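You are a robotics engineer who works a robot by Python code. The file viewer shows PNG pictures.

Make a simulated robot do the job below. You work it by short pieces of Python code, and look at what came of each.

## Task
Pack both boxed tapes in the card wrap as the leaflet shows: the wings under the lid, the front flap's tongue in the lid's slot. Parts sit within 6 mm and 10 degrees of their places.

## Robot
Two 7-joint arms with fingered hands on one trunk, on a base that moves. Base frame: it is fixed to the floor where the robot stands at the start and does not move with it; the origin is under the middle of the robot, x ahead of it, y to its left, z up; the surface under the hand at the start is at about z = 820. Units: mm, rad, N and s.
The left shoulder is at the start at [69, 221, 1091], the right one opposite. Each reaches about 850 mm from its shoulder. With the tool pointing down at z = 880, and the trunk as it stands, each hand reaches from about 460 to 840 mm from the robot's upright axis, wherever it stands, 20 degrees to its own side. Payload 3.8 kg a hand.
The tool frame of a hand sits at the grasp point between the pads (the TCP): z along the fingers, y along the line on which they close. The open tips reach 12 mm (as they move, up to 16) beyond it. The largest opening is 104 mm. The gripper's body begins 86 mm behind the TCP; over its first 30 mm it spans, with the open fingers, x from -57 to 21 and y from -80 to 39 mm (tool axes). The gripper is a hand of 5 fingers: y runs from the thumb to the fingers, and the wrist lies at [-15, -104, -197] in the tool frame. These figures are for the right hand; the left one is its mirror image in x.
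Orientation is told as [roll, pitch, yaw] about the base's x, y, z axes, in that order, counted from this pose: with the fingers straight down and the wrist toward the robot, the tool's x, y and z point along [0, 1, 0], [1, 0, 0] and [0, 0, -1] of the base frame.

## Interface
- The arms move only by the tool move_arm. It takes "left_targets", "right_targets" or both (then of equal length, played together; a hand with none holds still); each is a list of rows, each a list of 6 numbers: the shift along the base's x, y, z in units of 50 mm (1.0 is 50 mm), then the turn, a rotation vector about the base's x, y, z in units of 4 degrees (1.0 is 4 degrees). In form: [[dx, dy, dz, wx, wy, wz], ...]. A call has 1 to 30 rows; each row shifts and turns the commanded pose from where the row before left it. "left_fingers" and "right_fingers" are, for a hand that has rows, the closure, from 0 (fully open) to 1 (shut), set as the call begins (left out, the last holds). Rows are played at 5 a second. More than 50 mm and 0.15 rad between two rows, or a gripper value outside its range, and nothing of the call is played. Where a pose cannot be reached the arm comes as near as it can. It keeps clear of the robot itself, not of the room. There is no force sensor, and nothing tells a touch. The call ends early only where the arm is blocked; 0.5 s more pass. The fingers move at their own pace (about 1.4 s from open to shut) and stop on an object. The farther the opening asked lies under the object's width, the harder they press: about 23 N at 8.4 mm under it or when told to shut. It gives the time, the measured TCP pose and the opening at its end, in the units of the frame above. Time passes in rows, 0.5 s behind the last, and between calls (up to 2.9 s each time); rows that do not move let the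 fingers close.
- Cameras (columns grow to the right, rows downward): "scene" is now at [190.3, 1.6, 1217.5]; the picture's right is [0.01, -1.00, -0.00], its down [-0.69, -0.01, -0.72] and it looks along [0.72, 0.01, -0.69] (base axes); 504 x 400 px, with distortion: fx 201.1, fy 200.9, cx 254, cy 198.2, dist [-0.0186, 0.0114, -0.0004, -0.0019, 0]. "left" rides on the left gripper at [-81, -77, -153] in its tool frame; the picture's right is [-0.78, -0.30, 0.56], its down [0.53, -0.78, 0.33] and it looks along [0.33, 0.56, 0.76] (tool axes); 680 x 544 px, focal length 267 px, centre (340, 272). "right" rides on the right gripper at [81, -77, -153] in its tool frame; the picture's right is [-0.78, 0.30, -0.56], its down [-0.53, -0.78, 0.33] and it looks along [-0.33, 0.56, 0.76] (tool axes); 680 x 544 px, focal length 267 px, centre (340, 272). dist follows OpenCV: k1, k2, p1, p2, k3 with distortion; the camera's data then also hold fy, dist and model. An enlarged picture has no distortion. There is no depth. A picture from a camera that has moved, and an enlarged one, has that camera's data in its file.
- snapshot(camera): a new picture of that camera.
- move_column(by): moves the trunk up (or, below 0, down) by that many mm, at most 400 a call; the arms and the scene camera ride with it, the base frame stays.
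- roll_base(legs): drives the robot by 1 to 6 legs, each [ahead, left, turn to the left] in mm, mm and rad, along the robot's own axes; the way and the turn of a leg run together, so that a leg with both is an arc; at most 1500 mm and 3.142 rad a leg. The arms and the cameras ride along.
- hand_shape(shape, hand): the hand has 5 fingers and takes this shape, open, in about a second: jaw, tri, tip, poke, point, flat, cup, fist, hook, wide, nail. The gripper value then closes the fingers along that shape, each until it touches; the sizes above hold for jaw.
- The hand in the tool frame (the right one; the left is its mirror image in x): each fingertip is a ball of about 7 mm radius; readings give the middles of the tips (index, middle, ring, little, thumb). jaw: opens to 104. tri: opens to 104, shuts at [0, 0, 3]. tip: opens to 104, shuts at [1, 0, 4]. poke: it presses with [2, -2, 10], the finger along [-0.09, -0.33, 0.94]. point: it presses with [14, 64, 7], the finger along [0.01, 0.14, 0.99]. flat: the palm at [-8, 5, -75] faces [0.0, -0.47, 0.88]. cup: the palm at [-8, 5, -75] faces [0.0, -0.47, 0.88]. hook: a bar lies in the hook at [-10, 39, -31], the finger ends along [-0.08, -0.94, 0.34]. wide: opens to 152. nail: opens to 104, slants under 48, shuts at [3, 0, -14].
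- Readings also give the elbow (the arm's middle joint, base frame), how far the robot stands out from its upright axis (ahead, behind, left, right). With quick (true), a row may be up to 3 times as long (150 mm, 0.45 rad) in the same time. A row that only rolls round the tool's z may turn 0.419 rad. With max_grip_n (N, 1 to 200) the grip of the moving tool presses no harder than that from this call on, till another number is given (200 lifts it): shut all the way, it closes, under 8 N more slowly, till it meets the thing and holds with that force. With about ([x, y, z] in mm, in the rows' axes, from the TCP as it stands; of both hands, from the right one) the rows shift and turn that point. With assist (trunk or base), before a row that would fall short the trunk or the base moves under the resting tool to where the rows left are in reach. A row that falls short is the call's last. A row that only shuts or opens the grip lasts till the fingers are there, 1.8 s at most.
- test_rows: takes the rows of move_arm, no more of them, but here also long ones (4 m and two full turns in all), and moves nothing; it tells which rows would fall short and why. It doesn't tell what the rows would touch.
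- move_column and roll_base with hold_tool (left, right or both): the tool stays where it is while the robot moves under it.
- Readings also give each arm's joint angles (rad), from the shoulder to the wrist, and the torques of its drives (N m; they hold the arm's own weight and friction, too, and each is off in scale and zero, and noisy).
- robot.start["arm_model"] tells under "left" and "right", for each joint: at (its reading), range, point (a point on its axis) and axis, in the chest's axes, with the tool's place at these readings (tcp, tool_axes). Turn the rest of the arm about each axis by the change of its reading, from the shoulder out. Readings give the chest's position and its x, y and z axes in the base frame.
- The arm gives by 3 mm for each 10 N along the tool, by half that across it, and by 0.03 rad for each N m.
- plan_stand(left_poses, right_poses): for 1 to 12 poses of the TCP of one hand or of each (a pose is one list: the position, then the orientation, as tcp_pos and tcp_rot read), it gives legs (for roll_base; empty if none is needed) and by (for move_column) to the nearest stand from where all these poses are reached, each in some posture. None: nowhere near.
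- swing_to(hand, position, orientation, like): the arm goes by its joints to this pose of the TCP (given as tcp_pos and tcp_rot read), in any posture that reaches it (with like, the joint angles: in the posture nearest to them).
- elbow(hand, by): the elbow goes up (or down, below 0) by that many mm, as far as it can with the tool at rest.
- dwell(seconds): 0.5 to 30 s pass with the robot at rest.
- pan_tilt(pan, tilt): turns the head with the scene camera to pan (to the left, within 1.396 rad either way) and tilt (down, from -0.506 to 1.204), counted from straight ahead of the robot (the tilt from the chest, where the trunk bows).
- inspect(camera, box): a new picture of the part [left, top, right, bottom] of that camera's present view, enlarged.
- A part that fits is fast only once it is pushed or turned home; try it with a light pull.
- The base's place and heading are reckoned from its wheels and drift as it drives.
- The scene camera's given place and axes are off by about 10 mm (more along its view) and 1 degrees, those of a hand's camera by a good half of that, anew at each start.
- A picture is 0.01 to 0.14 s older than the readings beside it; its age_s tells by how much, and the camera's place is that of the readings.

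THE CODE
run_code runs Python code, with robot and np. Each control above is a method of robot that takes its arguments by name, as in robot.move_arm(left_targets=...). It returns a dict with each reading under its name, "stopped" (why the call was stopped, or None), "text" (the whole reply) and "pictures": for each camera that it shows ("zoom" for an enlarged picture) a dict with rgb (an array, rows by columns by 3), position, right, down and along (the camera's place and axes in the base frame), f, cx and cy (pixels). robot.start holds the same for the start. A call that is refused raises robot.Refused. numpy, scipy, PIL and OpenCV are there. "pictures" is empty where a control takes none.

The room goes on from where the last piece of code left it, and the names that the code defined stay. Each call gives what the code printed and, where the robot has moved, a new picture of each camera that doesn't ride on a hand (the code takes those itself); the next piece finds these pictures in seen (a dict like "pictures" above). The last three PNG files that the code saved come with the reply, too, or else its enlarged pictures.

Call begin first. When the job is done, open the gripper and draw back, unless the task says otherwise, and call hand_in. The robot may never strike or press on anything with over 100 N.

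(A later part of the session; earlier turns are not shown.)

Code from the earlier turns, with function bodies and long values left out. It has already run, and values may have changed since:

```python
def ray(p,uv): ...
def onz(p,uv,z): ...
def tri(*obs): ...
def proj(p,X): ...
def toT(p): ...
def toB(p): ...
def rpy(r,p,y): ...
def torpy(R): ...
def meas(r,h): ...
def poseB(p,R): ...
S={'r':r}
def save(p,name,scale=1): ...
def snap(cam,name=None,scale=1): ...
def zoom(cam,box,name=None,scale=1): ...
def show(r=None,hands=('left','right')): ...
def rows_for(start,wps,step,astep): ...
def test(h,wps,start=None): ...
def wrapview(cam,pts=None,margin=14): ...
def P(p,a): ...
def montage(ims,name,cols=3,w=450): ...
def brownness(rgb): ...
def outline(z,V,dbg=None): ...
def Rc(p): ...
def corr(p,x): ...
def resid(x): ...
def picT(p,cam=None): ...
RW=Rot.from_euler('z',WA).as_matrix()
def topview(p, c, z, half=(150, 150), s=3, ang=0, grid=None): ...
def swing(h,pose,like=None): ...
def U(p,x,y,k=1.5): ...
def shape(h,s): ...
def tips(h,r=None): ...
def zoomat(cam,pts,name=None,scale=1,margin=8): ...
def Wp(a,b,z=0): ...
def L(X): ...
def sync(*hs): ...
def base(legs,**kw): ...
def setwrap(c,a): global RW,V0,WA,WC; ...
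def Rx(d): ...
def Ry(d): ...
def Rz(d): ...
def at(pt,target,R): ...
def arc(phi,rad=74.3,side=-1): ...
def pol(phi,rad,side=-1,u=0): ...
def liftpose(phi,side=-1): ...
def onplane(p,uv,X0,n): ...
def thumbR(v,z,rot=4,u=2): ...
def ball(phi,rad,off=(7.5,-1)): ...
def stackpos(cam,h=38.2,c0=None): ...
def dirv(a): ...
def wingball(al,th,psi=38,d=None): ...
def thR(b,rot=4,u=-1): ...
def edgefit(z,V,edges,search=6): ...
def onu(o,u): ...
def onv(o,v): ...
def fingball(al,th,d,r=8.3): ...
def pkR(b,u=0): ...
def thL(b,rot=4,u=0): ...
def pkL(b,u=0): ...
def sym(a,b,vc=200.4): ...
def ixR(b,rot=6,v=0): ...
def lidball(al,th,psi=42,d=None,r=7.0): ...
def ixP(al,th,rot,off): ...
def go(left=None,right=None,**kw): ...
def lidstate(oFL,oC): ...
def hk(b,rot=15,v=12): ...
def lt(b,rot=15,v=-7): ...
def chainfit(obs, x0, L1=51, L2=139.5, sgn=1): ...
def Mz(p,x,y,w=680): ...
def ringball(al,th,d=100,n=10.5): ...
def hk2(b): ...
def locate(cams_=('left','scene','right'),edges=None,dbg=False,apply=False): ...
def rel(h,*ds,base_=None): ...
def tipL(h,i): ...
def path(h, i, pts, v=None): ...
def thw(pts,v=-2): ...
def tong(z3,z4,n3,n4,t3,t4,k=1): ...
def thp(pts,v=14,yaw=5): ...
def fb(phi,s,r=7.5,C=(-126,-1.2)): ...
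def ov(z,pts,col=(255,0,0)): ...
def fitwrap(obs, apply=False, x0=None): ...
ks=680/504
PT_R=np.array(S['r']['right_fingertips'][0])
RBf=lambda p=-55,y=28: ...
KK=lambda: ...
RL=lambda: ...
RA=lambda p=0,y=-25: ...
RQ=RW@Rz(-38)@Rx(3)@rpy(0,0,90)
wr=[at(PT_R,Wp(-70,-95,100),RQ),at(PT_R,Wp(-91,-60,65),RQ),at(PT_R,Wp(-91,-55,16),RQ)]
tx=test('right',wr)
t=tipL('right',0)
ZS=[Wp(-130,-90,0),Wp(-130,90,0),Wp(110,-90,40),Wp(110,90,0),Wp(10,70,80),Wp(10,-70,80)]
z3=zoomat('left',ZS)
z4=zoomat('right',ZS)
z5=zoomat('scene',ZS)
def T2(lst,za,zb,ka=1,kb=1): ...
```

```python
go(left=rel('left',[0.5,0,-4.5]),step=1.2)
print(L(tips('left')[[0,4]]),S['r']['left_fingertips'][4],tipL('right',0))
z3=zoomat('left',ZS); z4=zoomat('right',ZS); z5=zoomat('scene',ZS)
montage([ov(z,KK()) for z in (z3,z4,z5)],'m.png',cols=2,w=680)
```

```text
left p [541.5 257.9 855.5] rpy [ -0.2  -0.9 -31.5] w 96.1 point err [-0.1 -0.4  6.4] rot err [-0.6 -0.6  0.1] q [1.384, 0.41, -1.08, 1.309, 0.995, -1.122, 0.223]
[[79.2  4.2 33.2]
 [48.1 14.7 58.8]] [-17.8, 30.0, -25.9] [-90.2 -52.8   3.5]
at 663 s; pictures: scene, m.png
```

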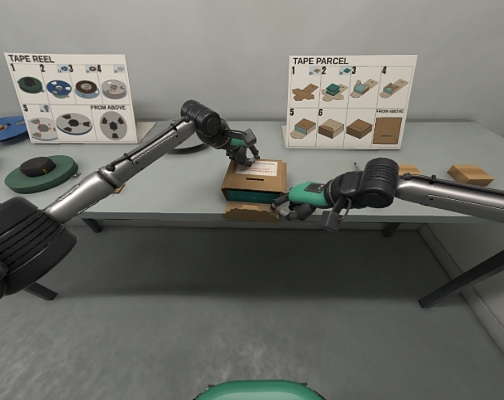

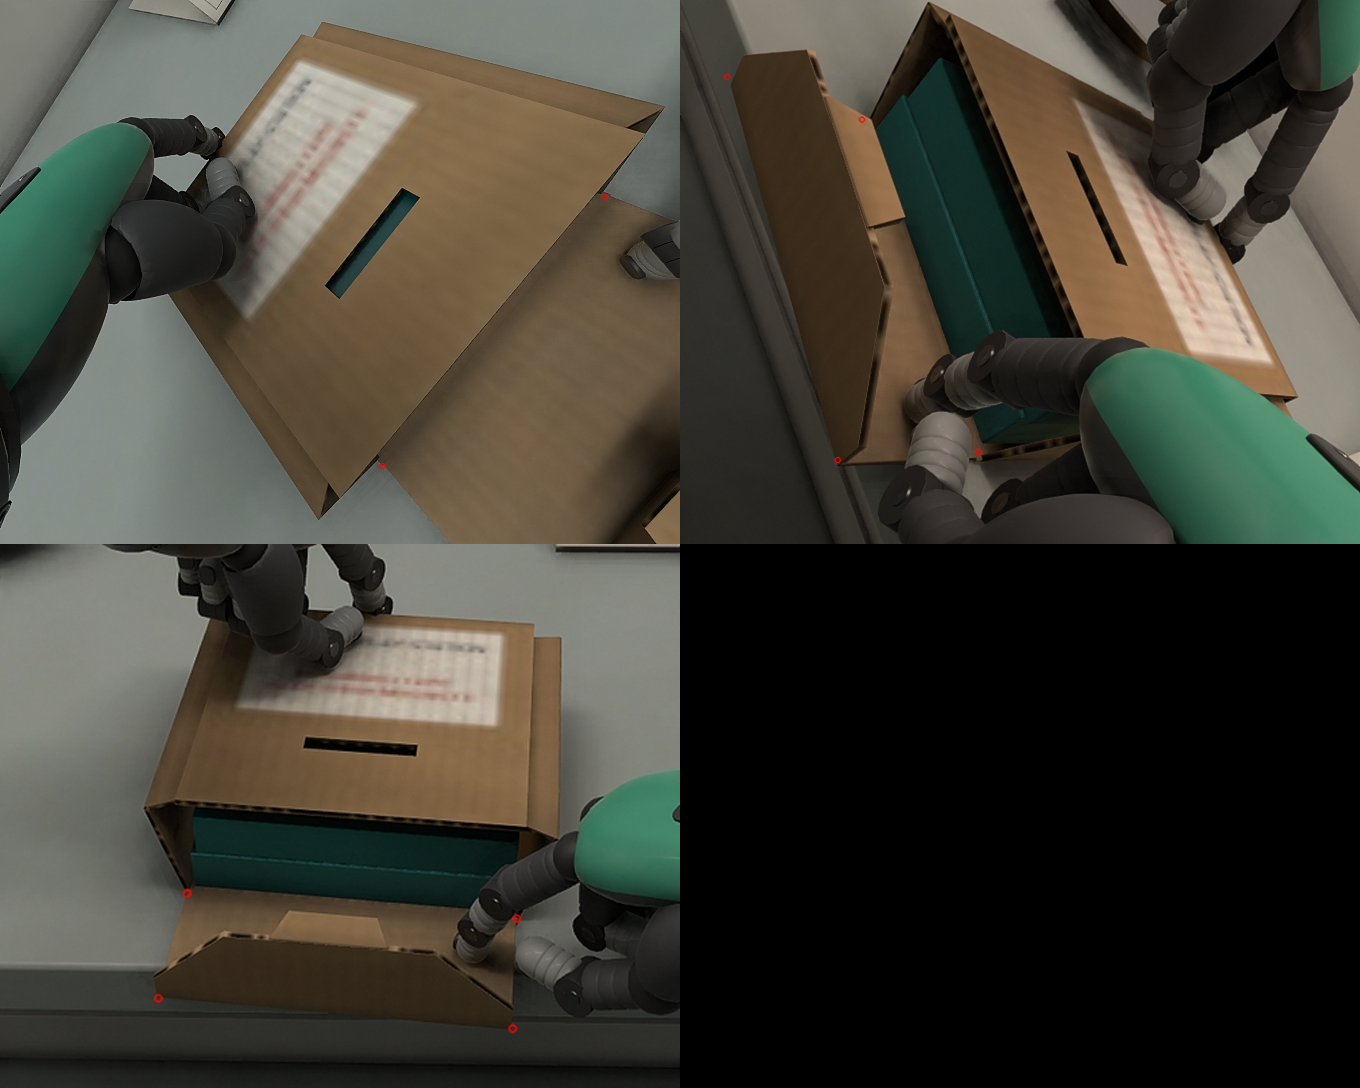

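```python
T2([('lidR',(642,139),(527,282)),('lidL',(340,498),(176,256)),('ridgeR',(301,35),(534,80)),('wallL',(319,519),(145,262)),('wallR',(665,106),(559,294)),('slotRfront',(420,197),(416,211)),('slotLfront',(339,298),(303,203)),('slotRback',(402,188),(418,202))],z3,z5,1,ks)
go(right=rel('right',[0,0,12]),step=2,quiet=True)
go(right=rel('right',[0,-3,20],[-3,-15,40],[-50,-30,10]),step=15,quiet=True)
show()
z3=zoomat('left',ZS); z4=zoomat('right',ZS); z5=zoomat('scene',ZS)
montage([ov(z,KK()) for z in (z3,z4,z5)],'m.png',cols=2,w=680)
```

```text
lidR [-70.2 -71.2  49.2] 0.2
lidL [-69.   70.8  48.8] 0.4
ridgeR [ 68.8 -71.9  50.4] 0.8
wallL [-67.9  84.4  43.2] 0.1
wallR [-69.6 -84.9  44.1] 1.0
slotRfront [-32.  -24.9  49.9] 0.9
slotLfront [-30.7  23.4  48.7] 0.6
slotRback [-24.1 -25.   48.4] 0.8
left p [542.1 257.4 855.9] rpy [ -0.3  -0.7 -31.5] w 96.1 point err [ 0.4 -0.9  6.8] rot err [-0.6 -0.5  0.2] q [1.375, 0.407, -1.084, 1.3, 0.995, -1.115, 0.222]
right p [317.1  79.4 900.2] rpy [-0.1 -3.3 45.2] w 95.9 point err [-2.8  1.6  1. ] rot err [ 0.1 -0.2 -0.1] q [1.623, 1.304, -1.429, 2.334, 1.339, -0.918, 0.314]
at 666 s; pictures: scene, m.png
```

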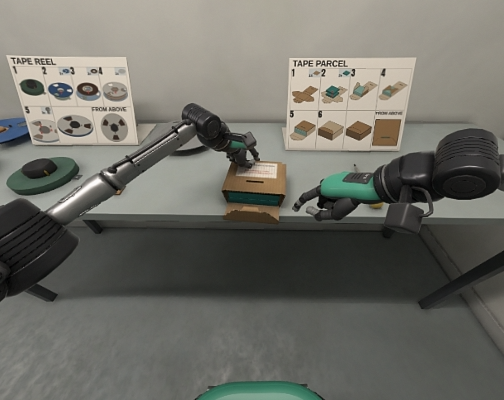

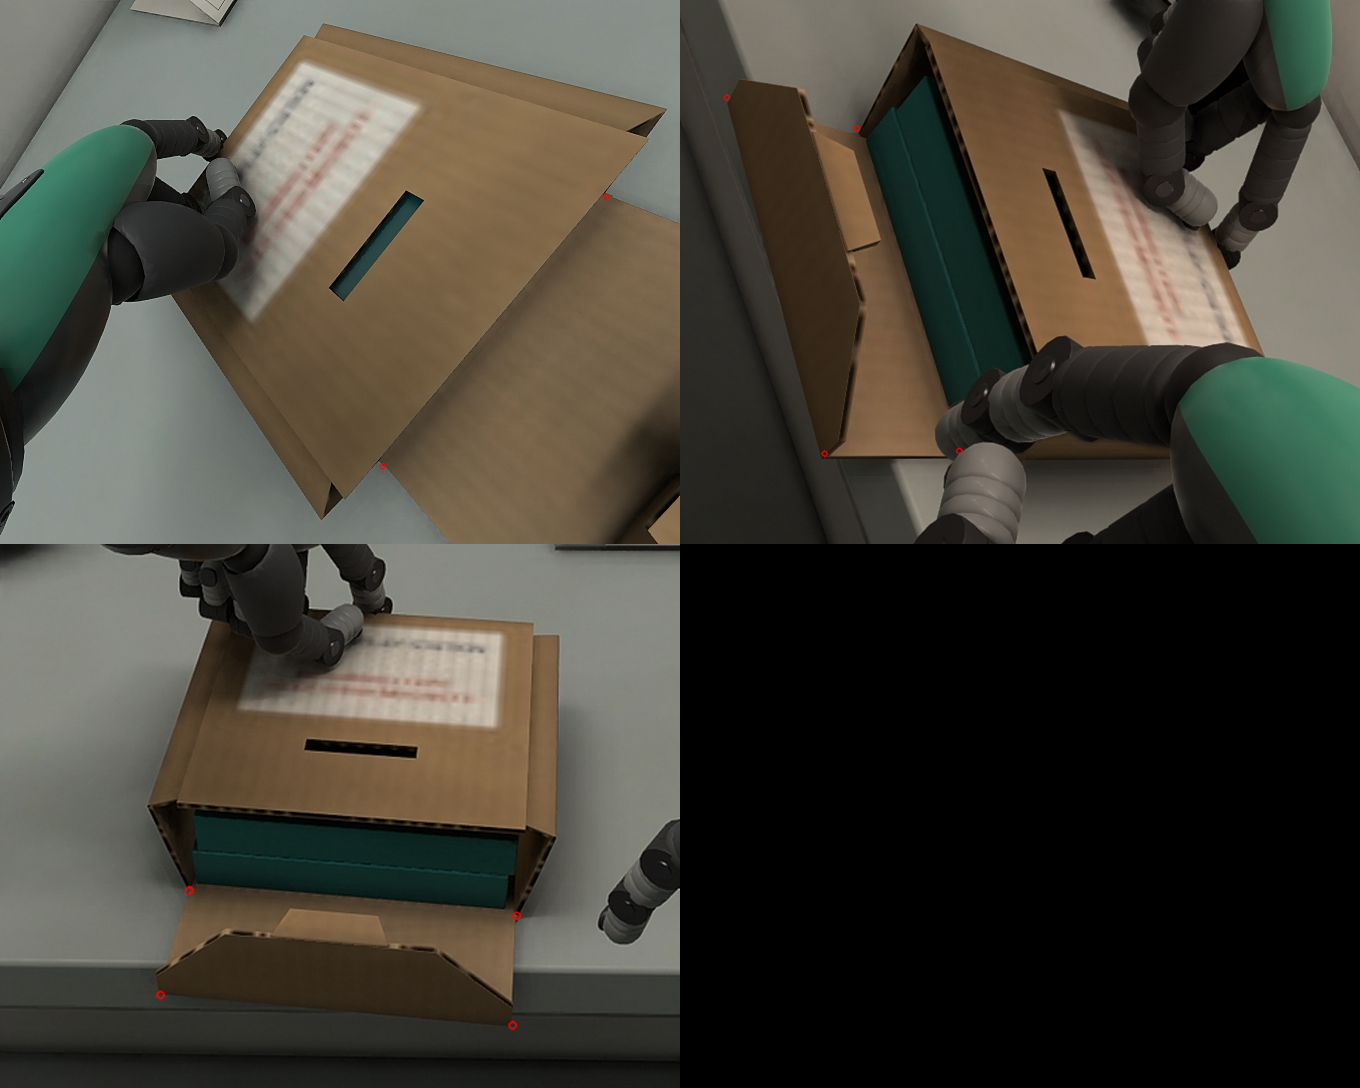

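```python
sync('right')
def wb(al,s,r,pitch=-55,v=0,yaw=28):
    a=np.radians(al); return at(PT_R,Wp(-70.7-s*np.cos(a)-r*np.sin(a),v,-1.2+s*np.sin(a)-r*np.cos(a)),RBf(pitch,yaw))
w0=[at(PT_R,Wp(-160,-70,45),RBf(-30,45)),at(PT_R,Wp(-165,-15,5),RBf(-52,32)),at(PT_R,Wp(-150,0,-19),RBf()),wb(0,50,18)]
arc=[wb(*q) for q in [(0,49,14),(15,49,11),(30,49,9),(45,48,8.5),(60,47,8.5),(75,46,8.5),(90,45,8.5)]]
tx=test('right',w0+arc); print(tx)
assert 'every row' in tx
go(right=w0[:3],step=15,astep=0.07); sync('right')
go(right=w0[3:],step=6)
print(L(tips('right')))
ZF=[Wp(-150,-80,-25),Wp(-150,80,50),Wp(-60,90,-5),Wp(-60,-90,60),Wp(-150,80,-25),Wp(-150,-80,50)]
z3=snap('left'); z4=snap('right'); z5=zoomat('scene',ZF)
montage([z3,z4,z5],'m.png',cols=2,w=680)
```

```text
every row is in reach
right fingertips at the last pose, as now bent (base frame): [[568.0, 492.0, 865.0], [485.0, 457.0, 841.0], [481.0, 441.0, 842.0], [480.0, 429.0, 844.0], [528.0, 491.0, 855.0]]
right p [332.5 211.  751.3] rpy [  0.3 -54.9  21.5] w 95.9 point err [ 2.3  0.8 -0.5] rot err [0.1 0.2 0.5] q [0.702, 0.764, -1.531, 2.007, -1.227, -1.044, 1.908]
right p [358.2 206.1 752.1] rpy [ -0.9 -55.2  21.8] w 95.9 point err [-1.1 -0.6  0.5] rot err [-0.4 -0.3 -0.2] q [0.73, 0.75, -1.497, 1.957, -1.203, -1.002, 1.92]
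[[-123.1   -0.8  -20.2]
 [-187.2  -61.2  -44. ]
 [-186.   -78.   -43.3]
 [-183.3  -89.6  -40.9]
 [-159.6  -14.2  -30.4]]
at 672 s; pictures: scene, m.png
```

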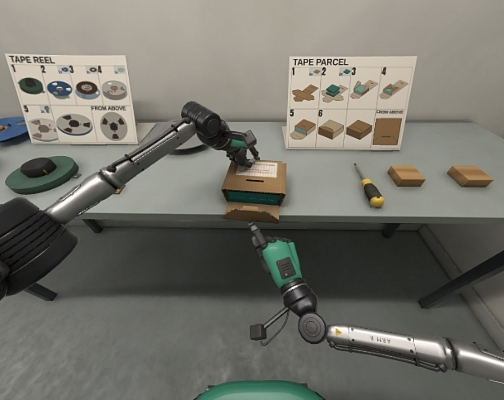

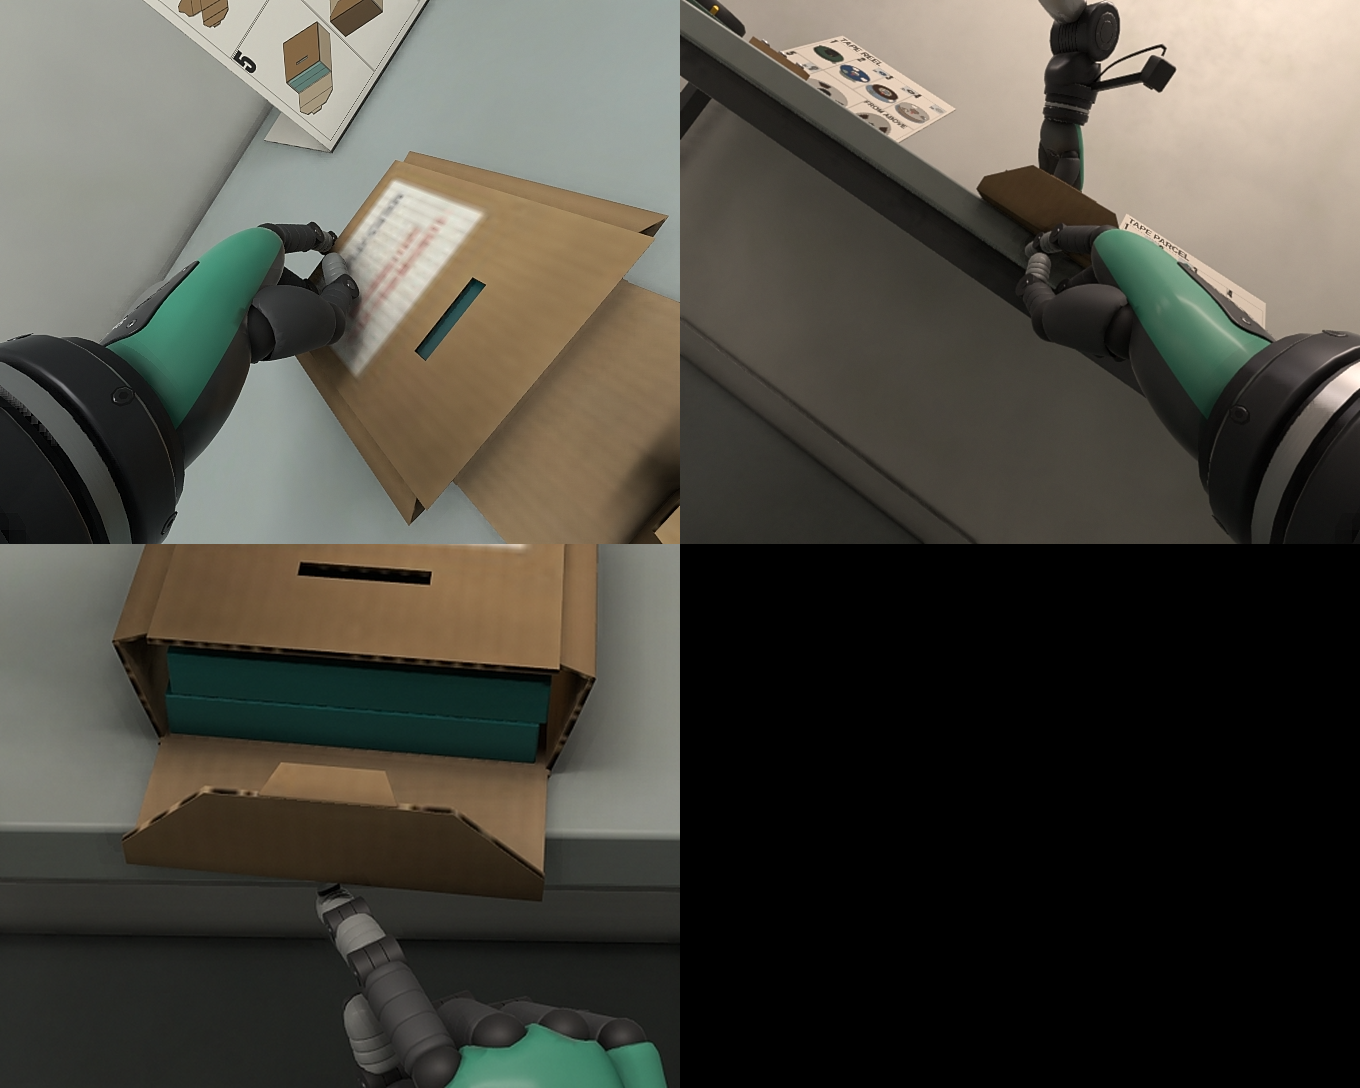

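```python
sync('right'); PT_R=np.array(S['r']['right_fingertips'][0])
arc=[wb(*q) for q in [(0,48.5,15),(15,48.5,11),(30,48.5,9)]]
go(right=arc,step=3.5)
print(tipL('right',0),L(tips('left')[0]))
ZF=[Wp(-140,-80,-5),Wp(-140,80,50),Wp(-20,90,60),Wp(-20,-90,60),Wp(-140,80,-5),Wp(-140,-80,50)]
z3=snap('left'); z4=zoomat('right',ZF); z5=zoomat('scene',ZF)
montage([z3,z4,z5],'m.png',cols=2,w=680)
```

```text
right p [363.5 204.9 785.4] rpy [ -0.  -54.8  21.3] w 95.9 point err [-0.5 -1.6 -2.1] rot err [-0.1  0.2 -0.1] q [0.773, 0.789, -1.473, 2.056, -1.093, -0.991, 1.836]
[-117.    -1.2   12.1] [80.5  4.8 32.1]
at 675 s; pictures: scene, m.png
```

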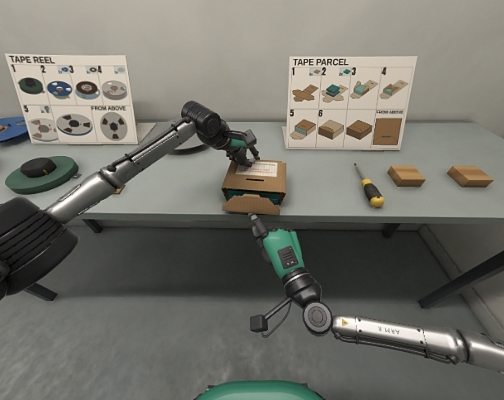

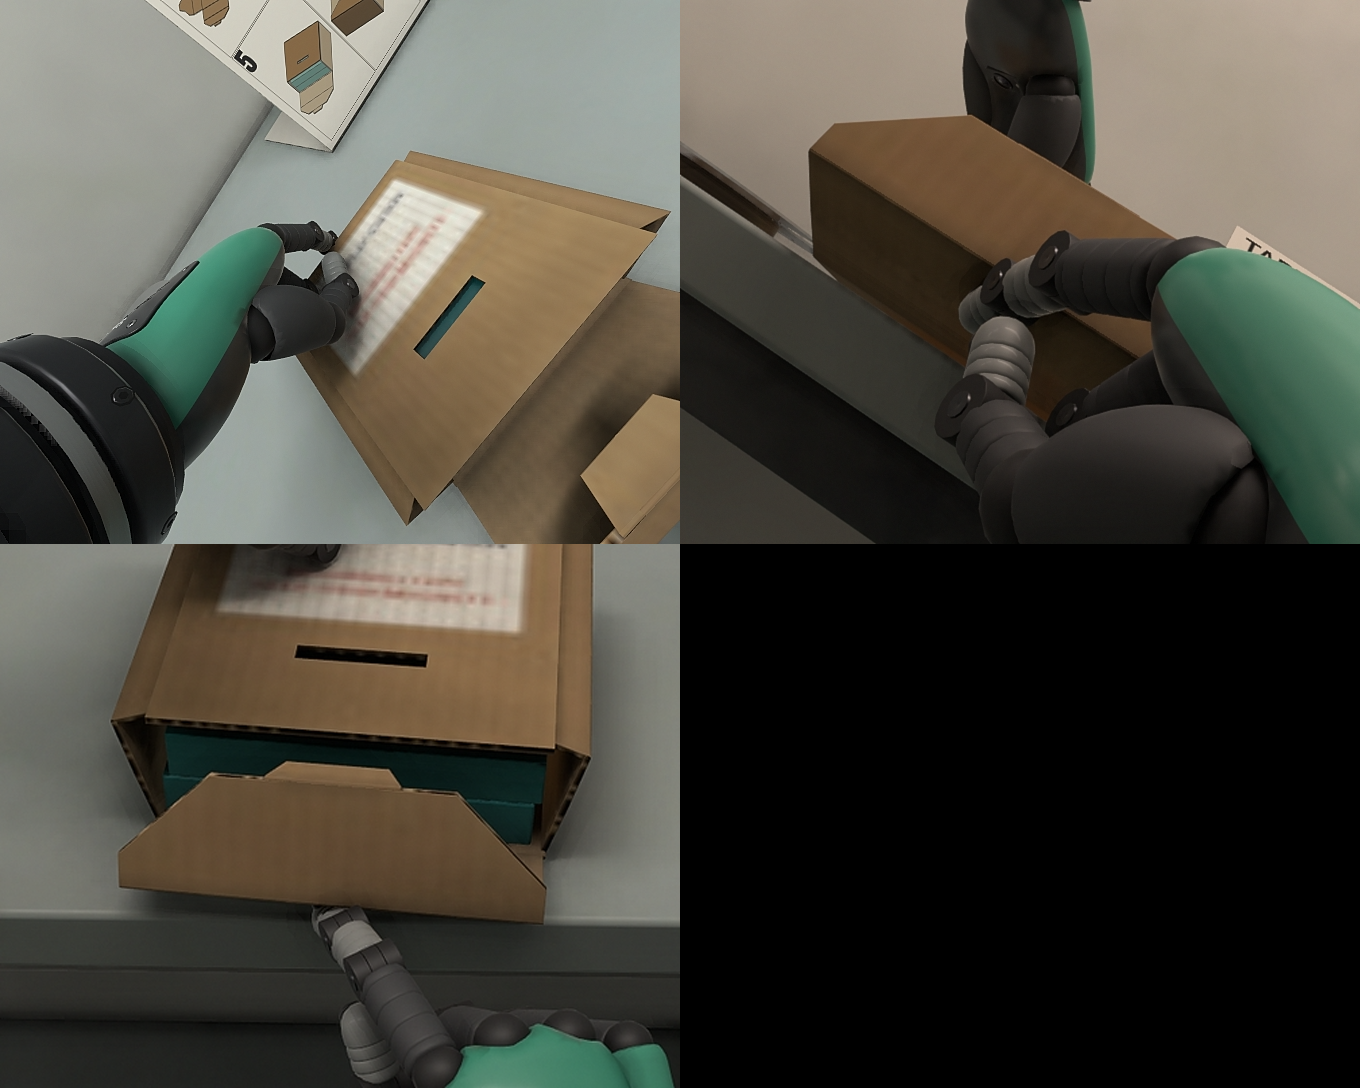

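```python
T2([('tongueL',(581,474),(281,218)),('tongueR',(654,394),(391,226)),('lidR',(656,233),(555,201)),('lidL',(426,509),(146,173))],z3,z5,1,ks)
go(right=[wb(*q) for q in [(40,49,8.5),(50,49,8)]],step=3)
print(tipL('right',0),L(tips('left')[0]))
z3=snap('left'); z4=zoomat('right',ZF); z5=zoomat('scene',ZF)
montage([z3,z4,z5],'m.png',cols=2,w=680)
```

```text
tongueL [-93.6  17.8  58.3] 1.2
tongueR [-94.  -17.3  58.7] 0.1
lidR [-69.6 -70.7  52.3] 0.0
lidL [-68.8  70.3  51.1] 0.3
right p [372.5 206.3 801.4] rpy [  0.1 -54.8  21.3] w 95.9 point err [-0.3  0.8 -2.1] rot err [0.  0.2 0. ] q [0.794, 0.799, -1.445, 2.082, -1.038, -0.974, 1.801]
[-108.5    0.2   28.8] [81.7  3.4 34.1]
at 677 s; pictures: scene, m.png
```

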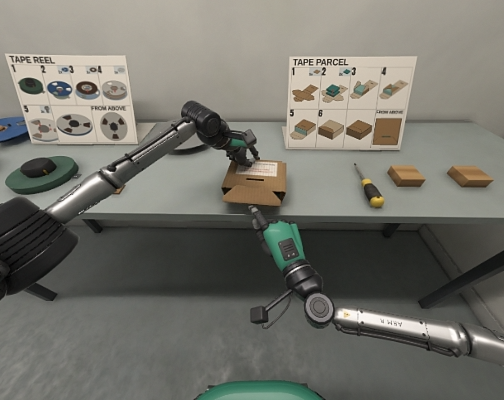

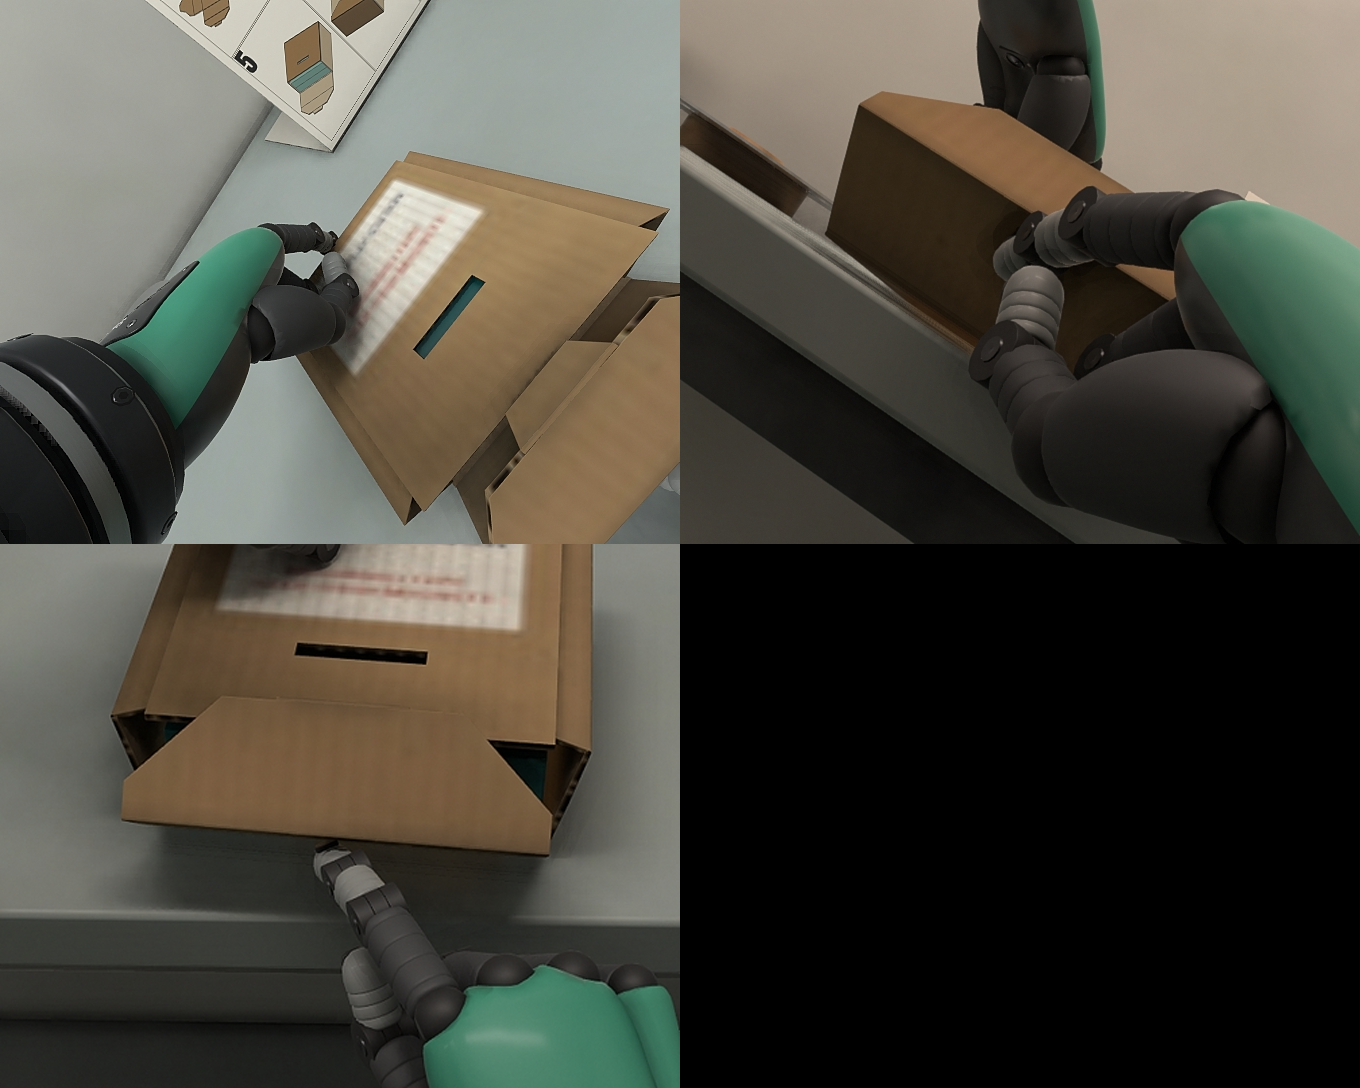

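```python
go(left=rel('left',[-1,0,-1]),quiet=True)
go(right=[wb(*q) for q in [(62,48,8),(75,47,8)]],step=2.5)
print(tipL('right',0),L(tips('left')[0]))
ZL=[Wp(-90,-45,50),Wp(-90,45,70),Wp(-10,45,50),Wp(-10,-45,50)]
z3=snap('left'); z4=zoomat('left',ZL); z5=zoomat('scene',ZF); z6=zoomat('right',ZF)
montage([z3,z4,z5,z6],'m.png',cols=2,w=680)
```

```text
right p [389.6 203.  815.1] rpy [ -0.1 -55.2  21.7] w 0.3 point err [-0.8 -0.4  0.7] rot err [ 0.  -0.2  0.2] q [0.845, 0.803, -1.438, 2.073, -0.991, -0.951, 1.799]
[-90.5   0.8  44.3] [79.9  3.2 32.3]
at 680 s; pictures: scene, m.png
```

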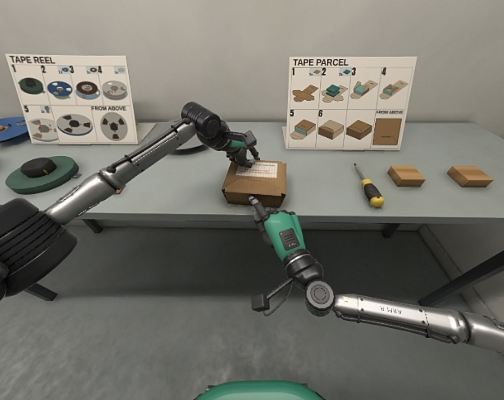

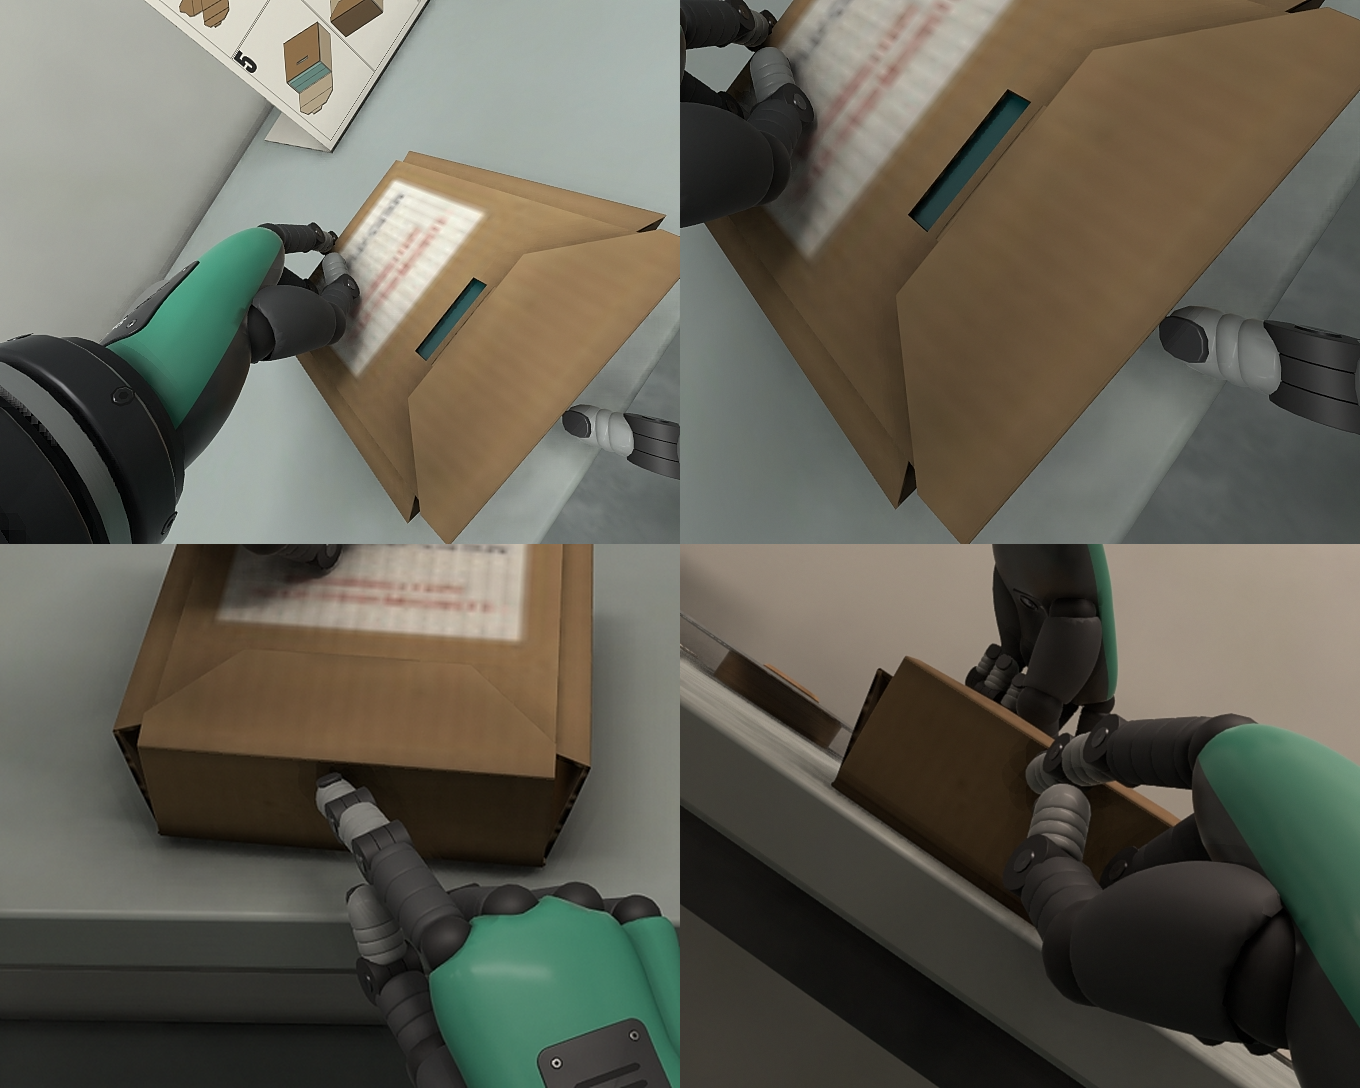

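```python
go(right=[wb(84,46,8)],step=2)
print(tipL('right',0),L(tips('left')[0]))
z1=zoomat('left',ZL); z2=zoomat('scene',ZF)
go(right=[wb(90,45,8)],step=1.5)
print(tipL('right',0),L(tips('left')[0]))
z3=zoomat('left',ZL); z4=zoomat('scene',ZF)
montage([z1,z2,z3,z4],'m.png',cols=2,w=680)
```

```text
right p [397.6 202.6 816.7] rpy [ -0.1 -55.3  21.7] w 96.2 point err [ 0.2 -0.   0.7] rot err [ 0.1 -0.3  0.2] q [0.855, 0.799, -1.428, 2.059, -0.983, -0.934, 1.805]
[-82.8  -0.2  44.6] [79.6  3.  32.2]
right p [398.8 203.5 817.3] rpy [  0.  -55.6  21.6] w 96.2 point err [-3.5  1.4  1.2] rot err [ 0.2 -0.5  0.2] q [0.857, 0.799, -1.424, 2.054, -0.986, -0.929, 1.81]
[-82.7   1.3  45. ] [80.   3.3 32. ]
at 682 s; pictures: scene, m.png
```

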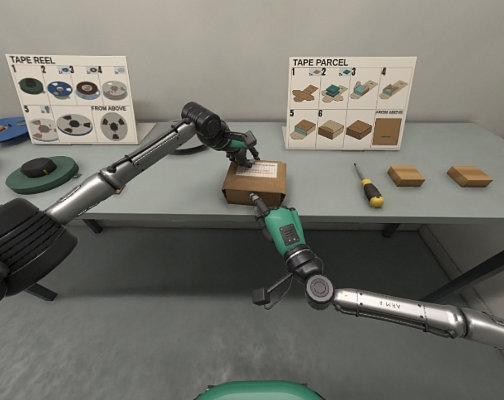

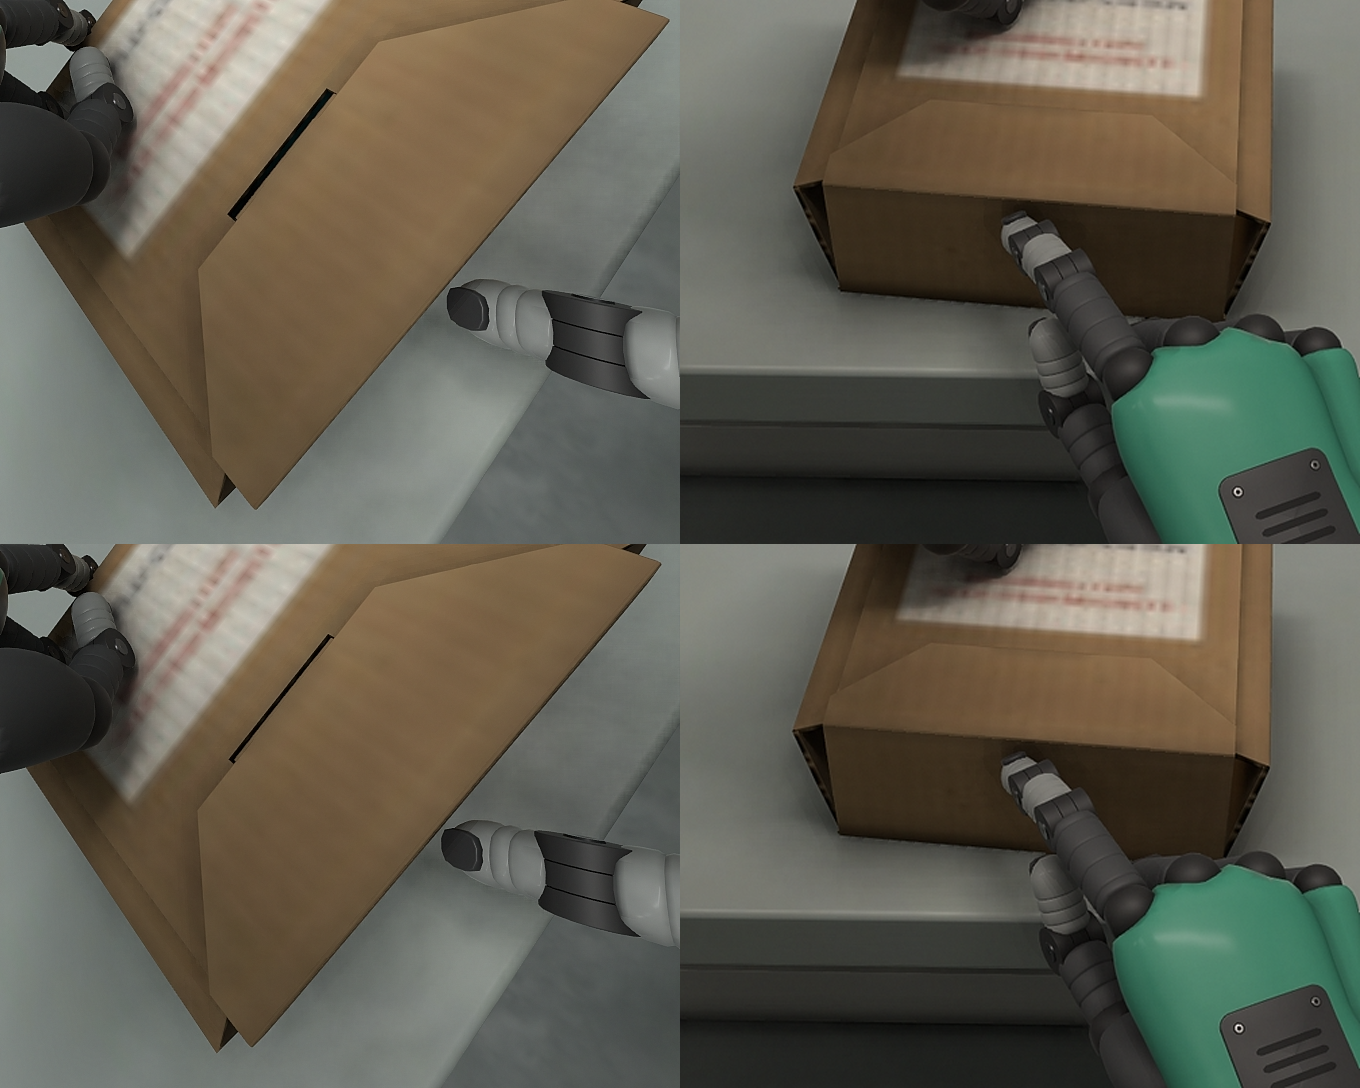

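```python
T2([('shR',(374,43),(472,115)),('shL',(198,267),(251,100)),('crL',(252,503),(146,181)),('crR',(661,21),(556,210)),('wallL',(218,508),(113,186))],z3,z4,1,ks)
go(right=rel('right',[-2,0,0]),step=1,quiet=True)
ZT2=[Wp(-40,-35,50),Wp(-40,35,60),Wp(-15,35,50),Wp(-15,-35,50)]
z1=zoomat('left',ZT2,'z1.png',1.4); z2=zoomat('scene',[Wp(-75,-90,0),Wp(-75,90,0),Wp(20,90,60),Wp(20,-90,60)],'z2.png',2.2)
```

```text
shR [-30.6 -40.9  55.5] 0.6
shL [-30.1  39.7  54.9] 0.1
crL [-73.2  70.2  51.8] 0.6
crR [-74.  -71.6  52.5] 0.4
wallL [-68.4  83.5  43.4] 0.1
at 683 s; pictures: scene, z1.png, z2.png
```

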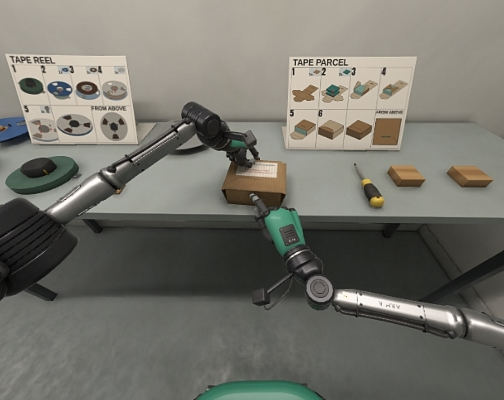

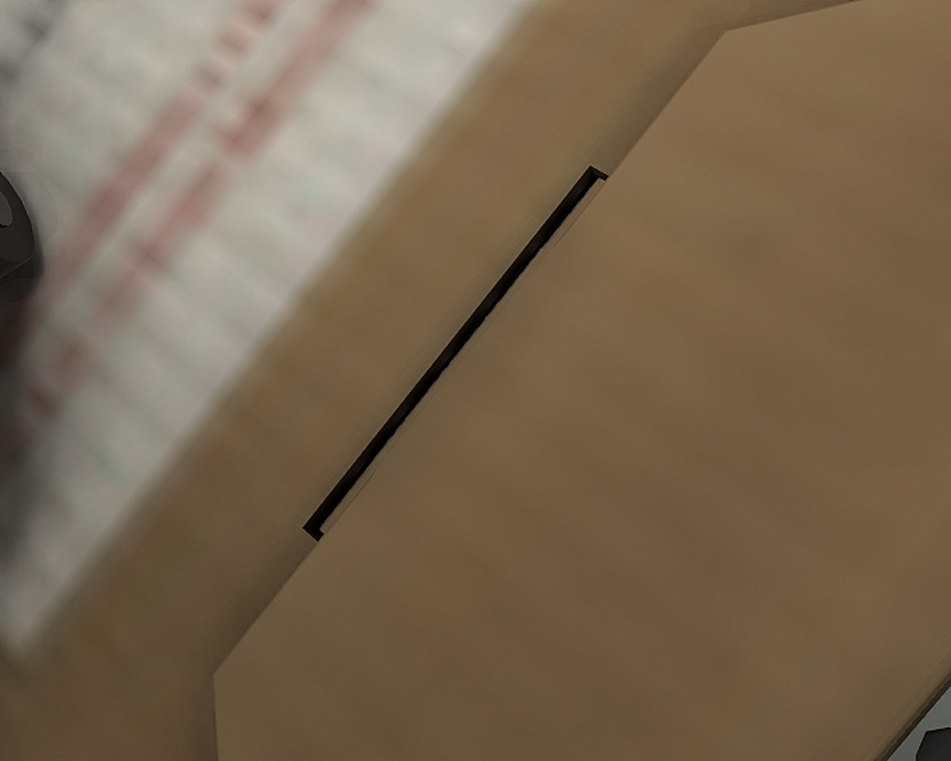

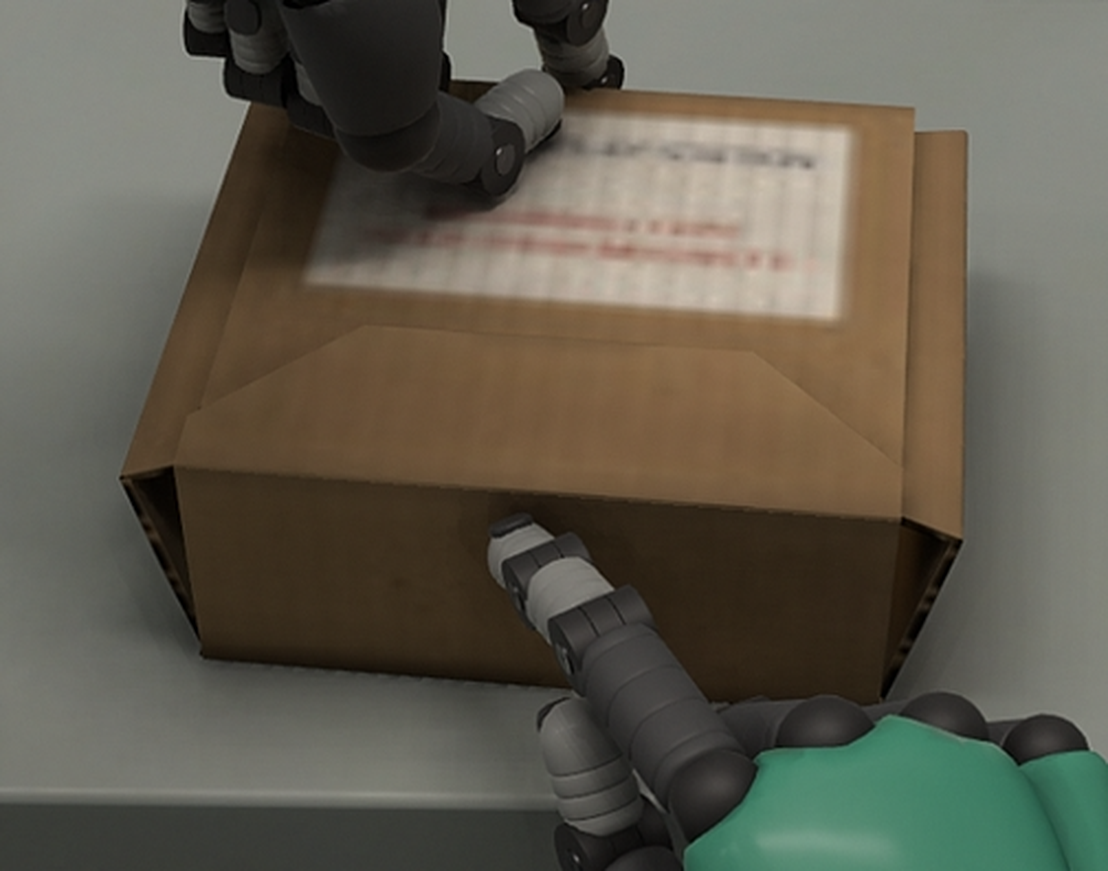

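```python
def bp(u,z,p,v=0): return at(PT_R,Wp(u,v,z),RBf(p,28))
w=[bp(-80.5,50,-48),bp(-79,55.5,-42),bp(-74.5,59.5,-36),bp(-66,60,-30),bp(-52,60,-27),bp(-40,58.5,-25)]
tx=test('right',w); assert 'every row' in tx, tx
go(right=w,step=2.5,astep=0.035)
print(tipL('right',0),L(tips('left')[0]))
z1=zoomat('left',ZL); z2=zoomat('scene',ZF)
go(right=[bp(-38,54,-25)],step=1.2)
print(tipL('right',0),L(tips('left')[0]))
z3=zoomat('left',ZL); z4=zoomat('right',ZF)
montage([z1,z2,z3,z4],'m.png',cols=2,w=680)
```

```text
right p [422.1 189.8 854.8] rpy [  0.3 -25.7  21. ] w 0.1 point err [ 0.8 -0.2 -0.3] rot err [ 0.5 -0.5 -0.2] q [1.229, 0.81, -1.337, 2.143, 0.201, -1.031, 1.187]
[-38.7   0.1  59.6] [77.8  3.5 31.8]
right p [424.  189.4 853.8] rpy [  0.1 -25.7  21.3] w 0.1 point err [ 0.6 -0.4  3.2] rot err [ 0.3 -0.7 -0. ] q [1.225, 0.808, -1.339, 2.135, 0.195, -1.023, 1.183]
[-36.5   0.9  59.8] [80.8  4.4 31.8]
at 691 s; pictures: scene, m.png
```

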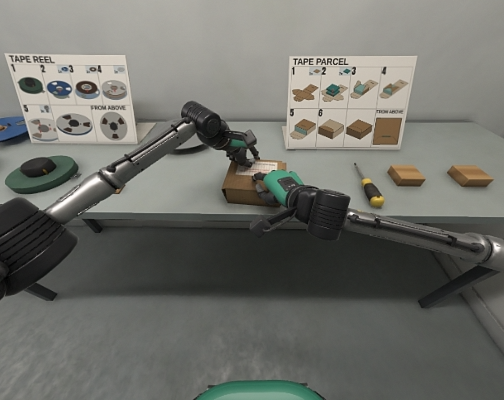

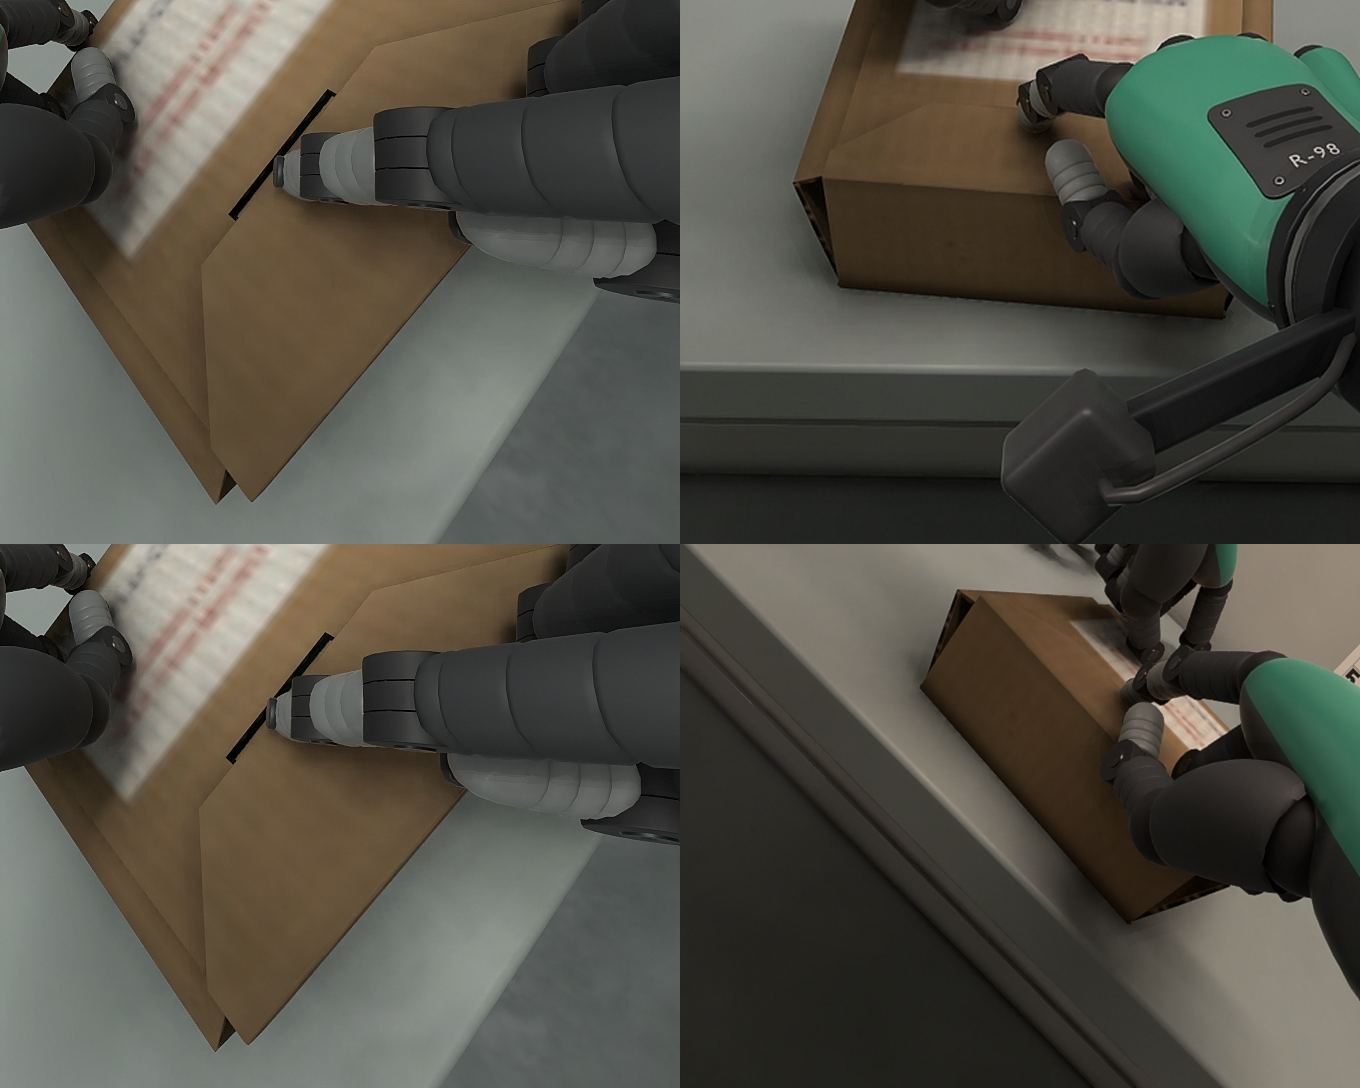

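```python
go(left=rel('left',[0,0,8],[2,0,3],[8,0,3]),step=1.2,quiet=True)
go(left=rel('left',[5,0,30],[-10,60,30]),step=15,quiet=True)
show(); print(tipL('right',0))
ZP=[Wp(-80,-90,0),Wp(-80,90,0),Wp(80,-90,55),Wp(80,90,55),Wp(80,90,0),Wp(-80,-90,55),Wp(-80,90,55)]
z3=zoomat('left',ZP); z4=zoomat('right',ZP); z5=zoomat('scene',ZP)
montage([z3,z4,z5],'m.png',cols=2,w=680)
```

```text
left p [552.2 315.4 923.1] rpy [  0.1  -0.2 -31.6] w 96.0 point err [-0.4 -2.   1. ] rot err [-0.  -0.2  0. ] q [1.475, 0.496, -1.007, 1.293, 1.124, -1.236, 0.099]
right p [423.9 188.3 853.7] rpy [  0.2 -25.8  21.2] w 0.1 point err [ 0.5 -1.5  3.1] rot err [ 0.4 -0.7 -0.1] q [1.223, 0.805, -1.339, 2.129, 0.192, -1.019, 1.183]
[-37.   -0.9  57.8]
at 697 s; pictures: scene, m.png
```

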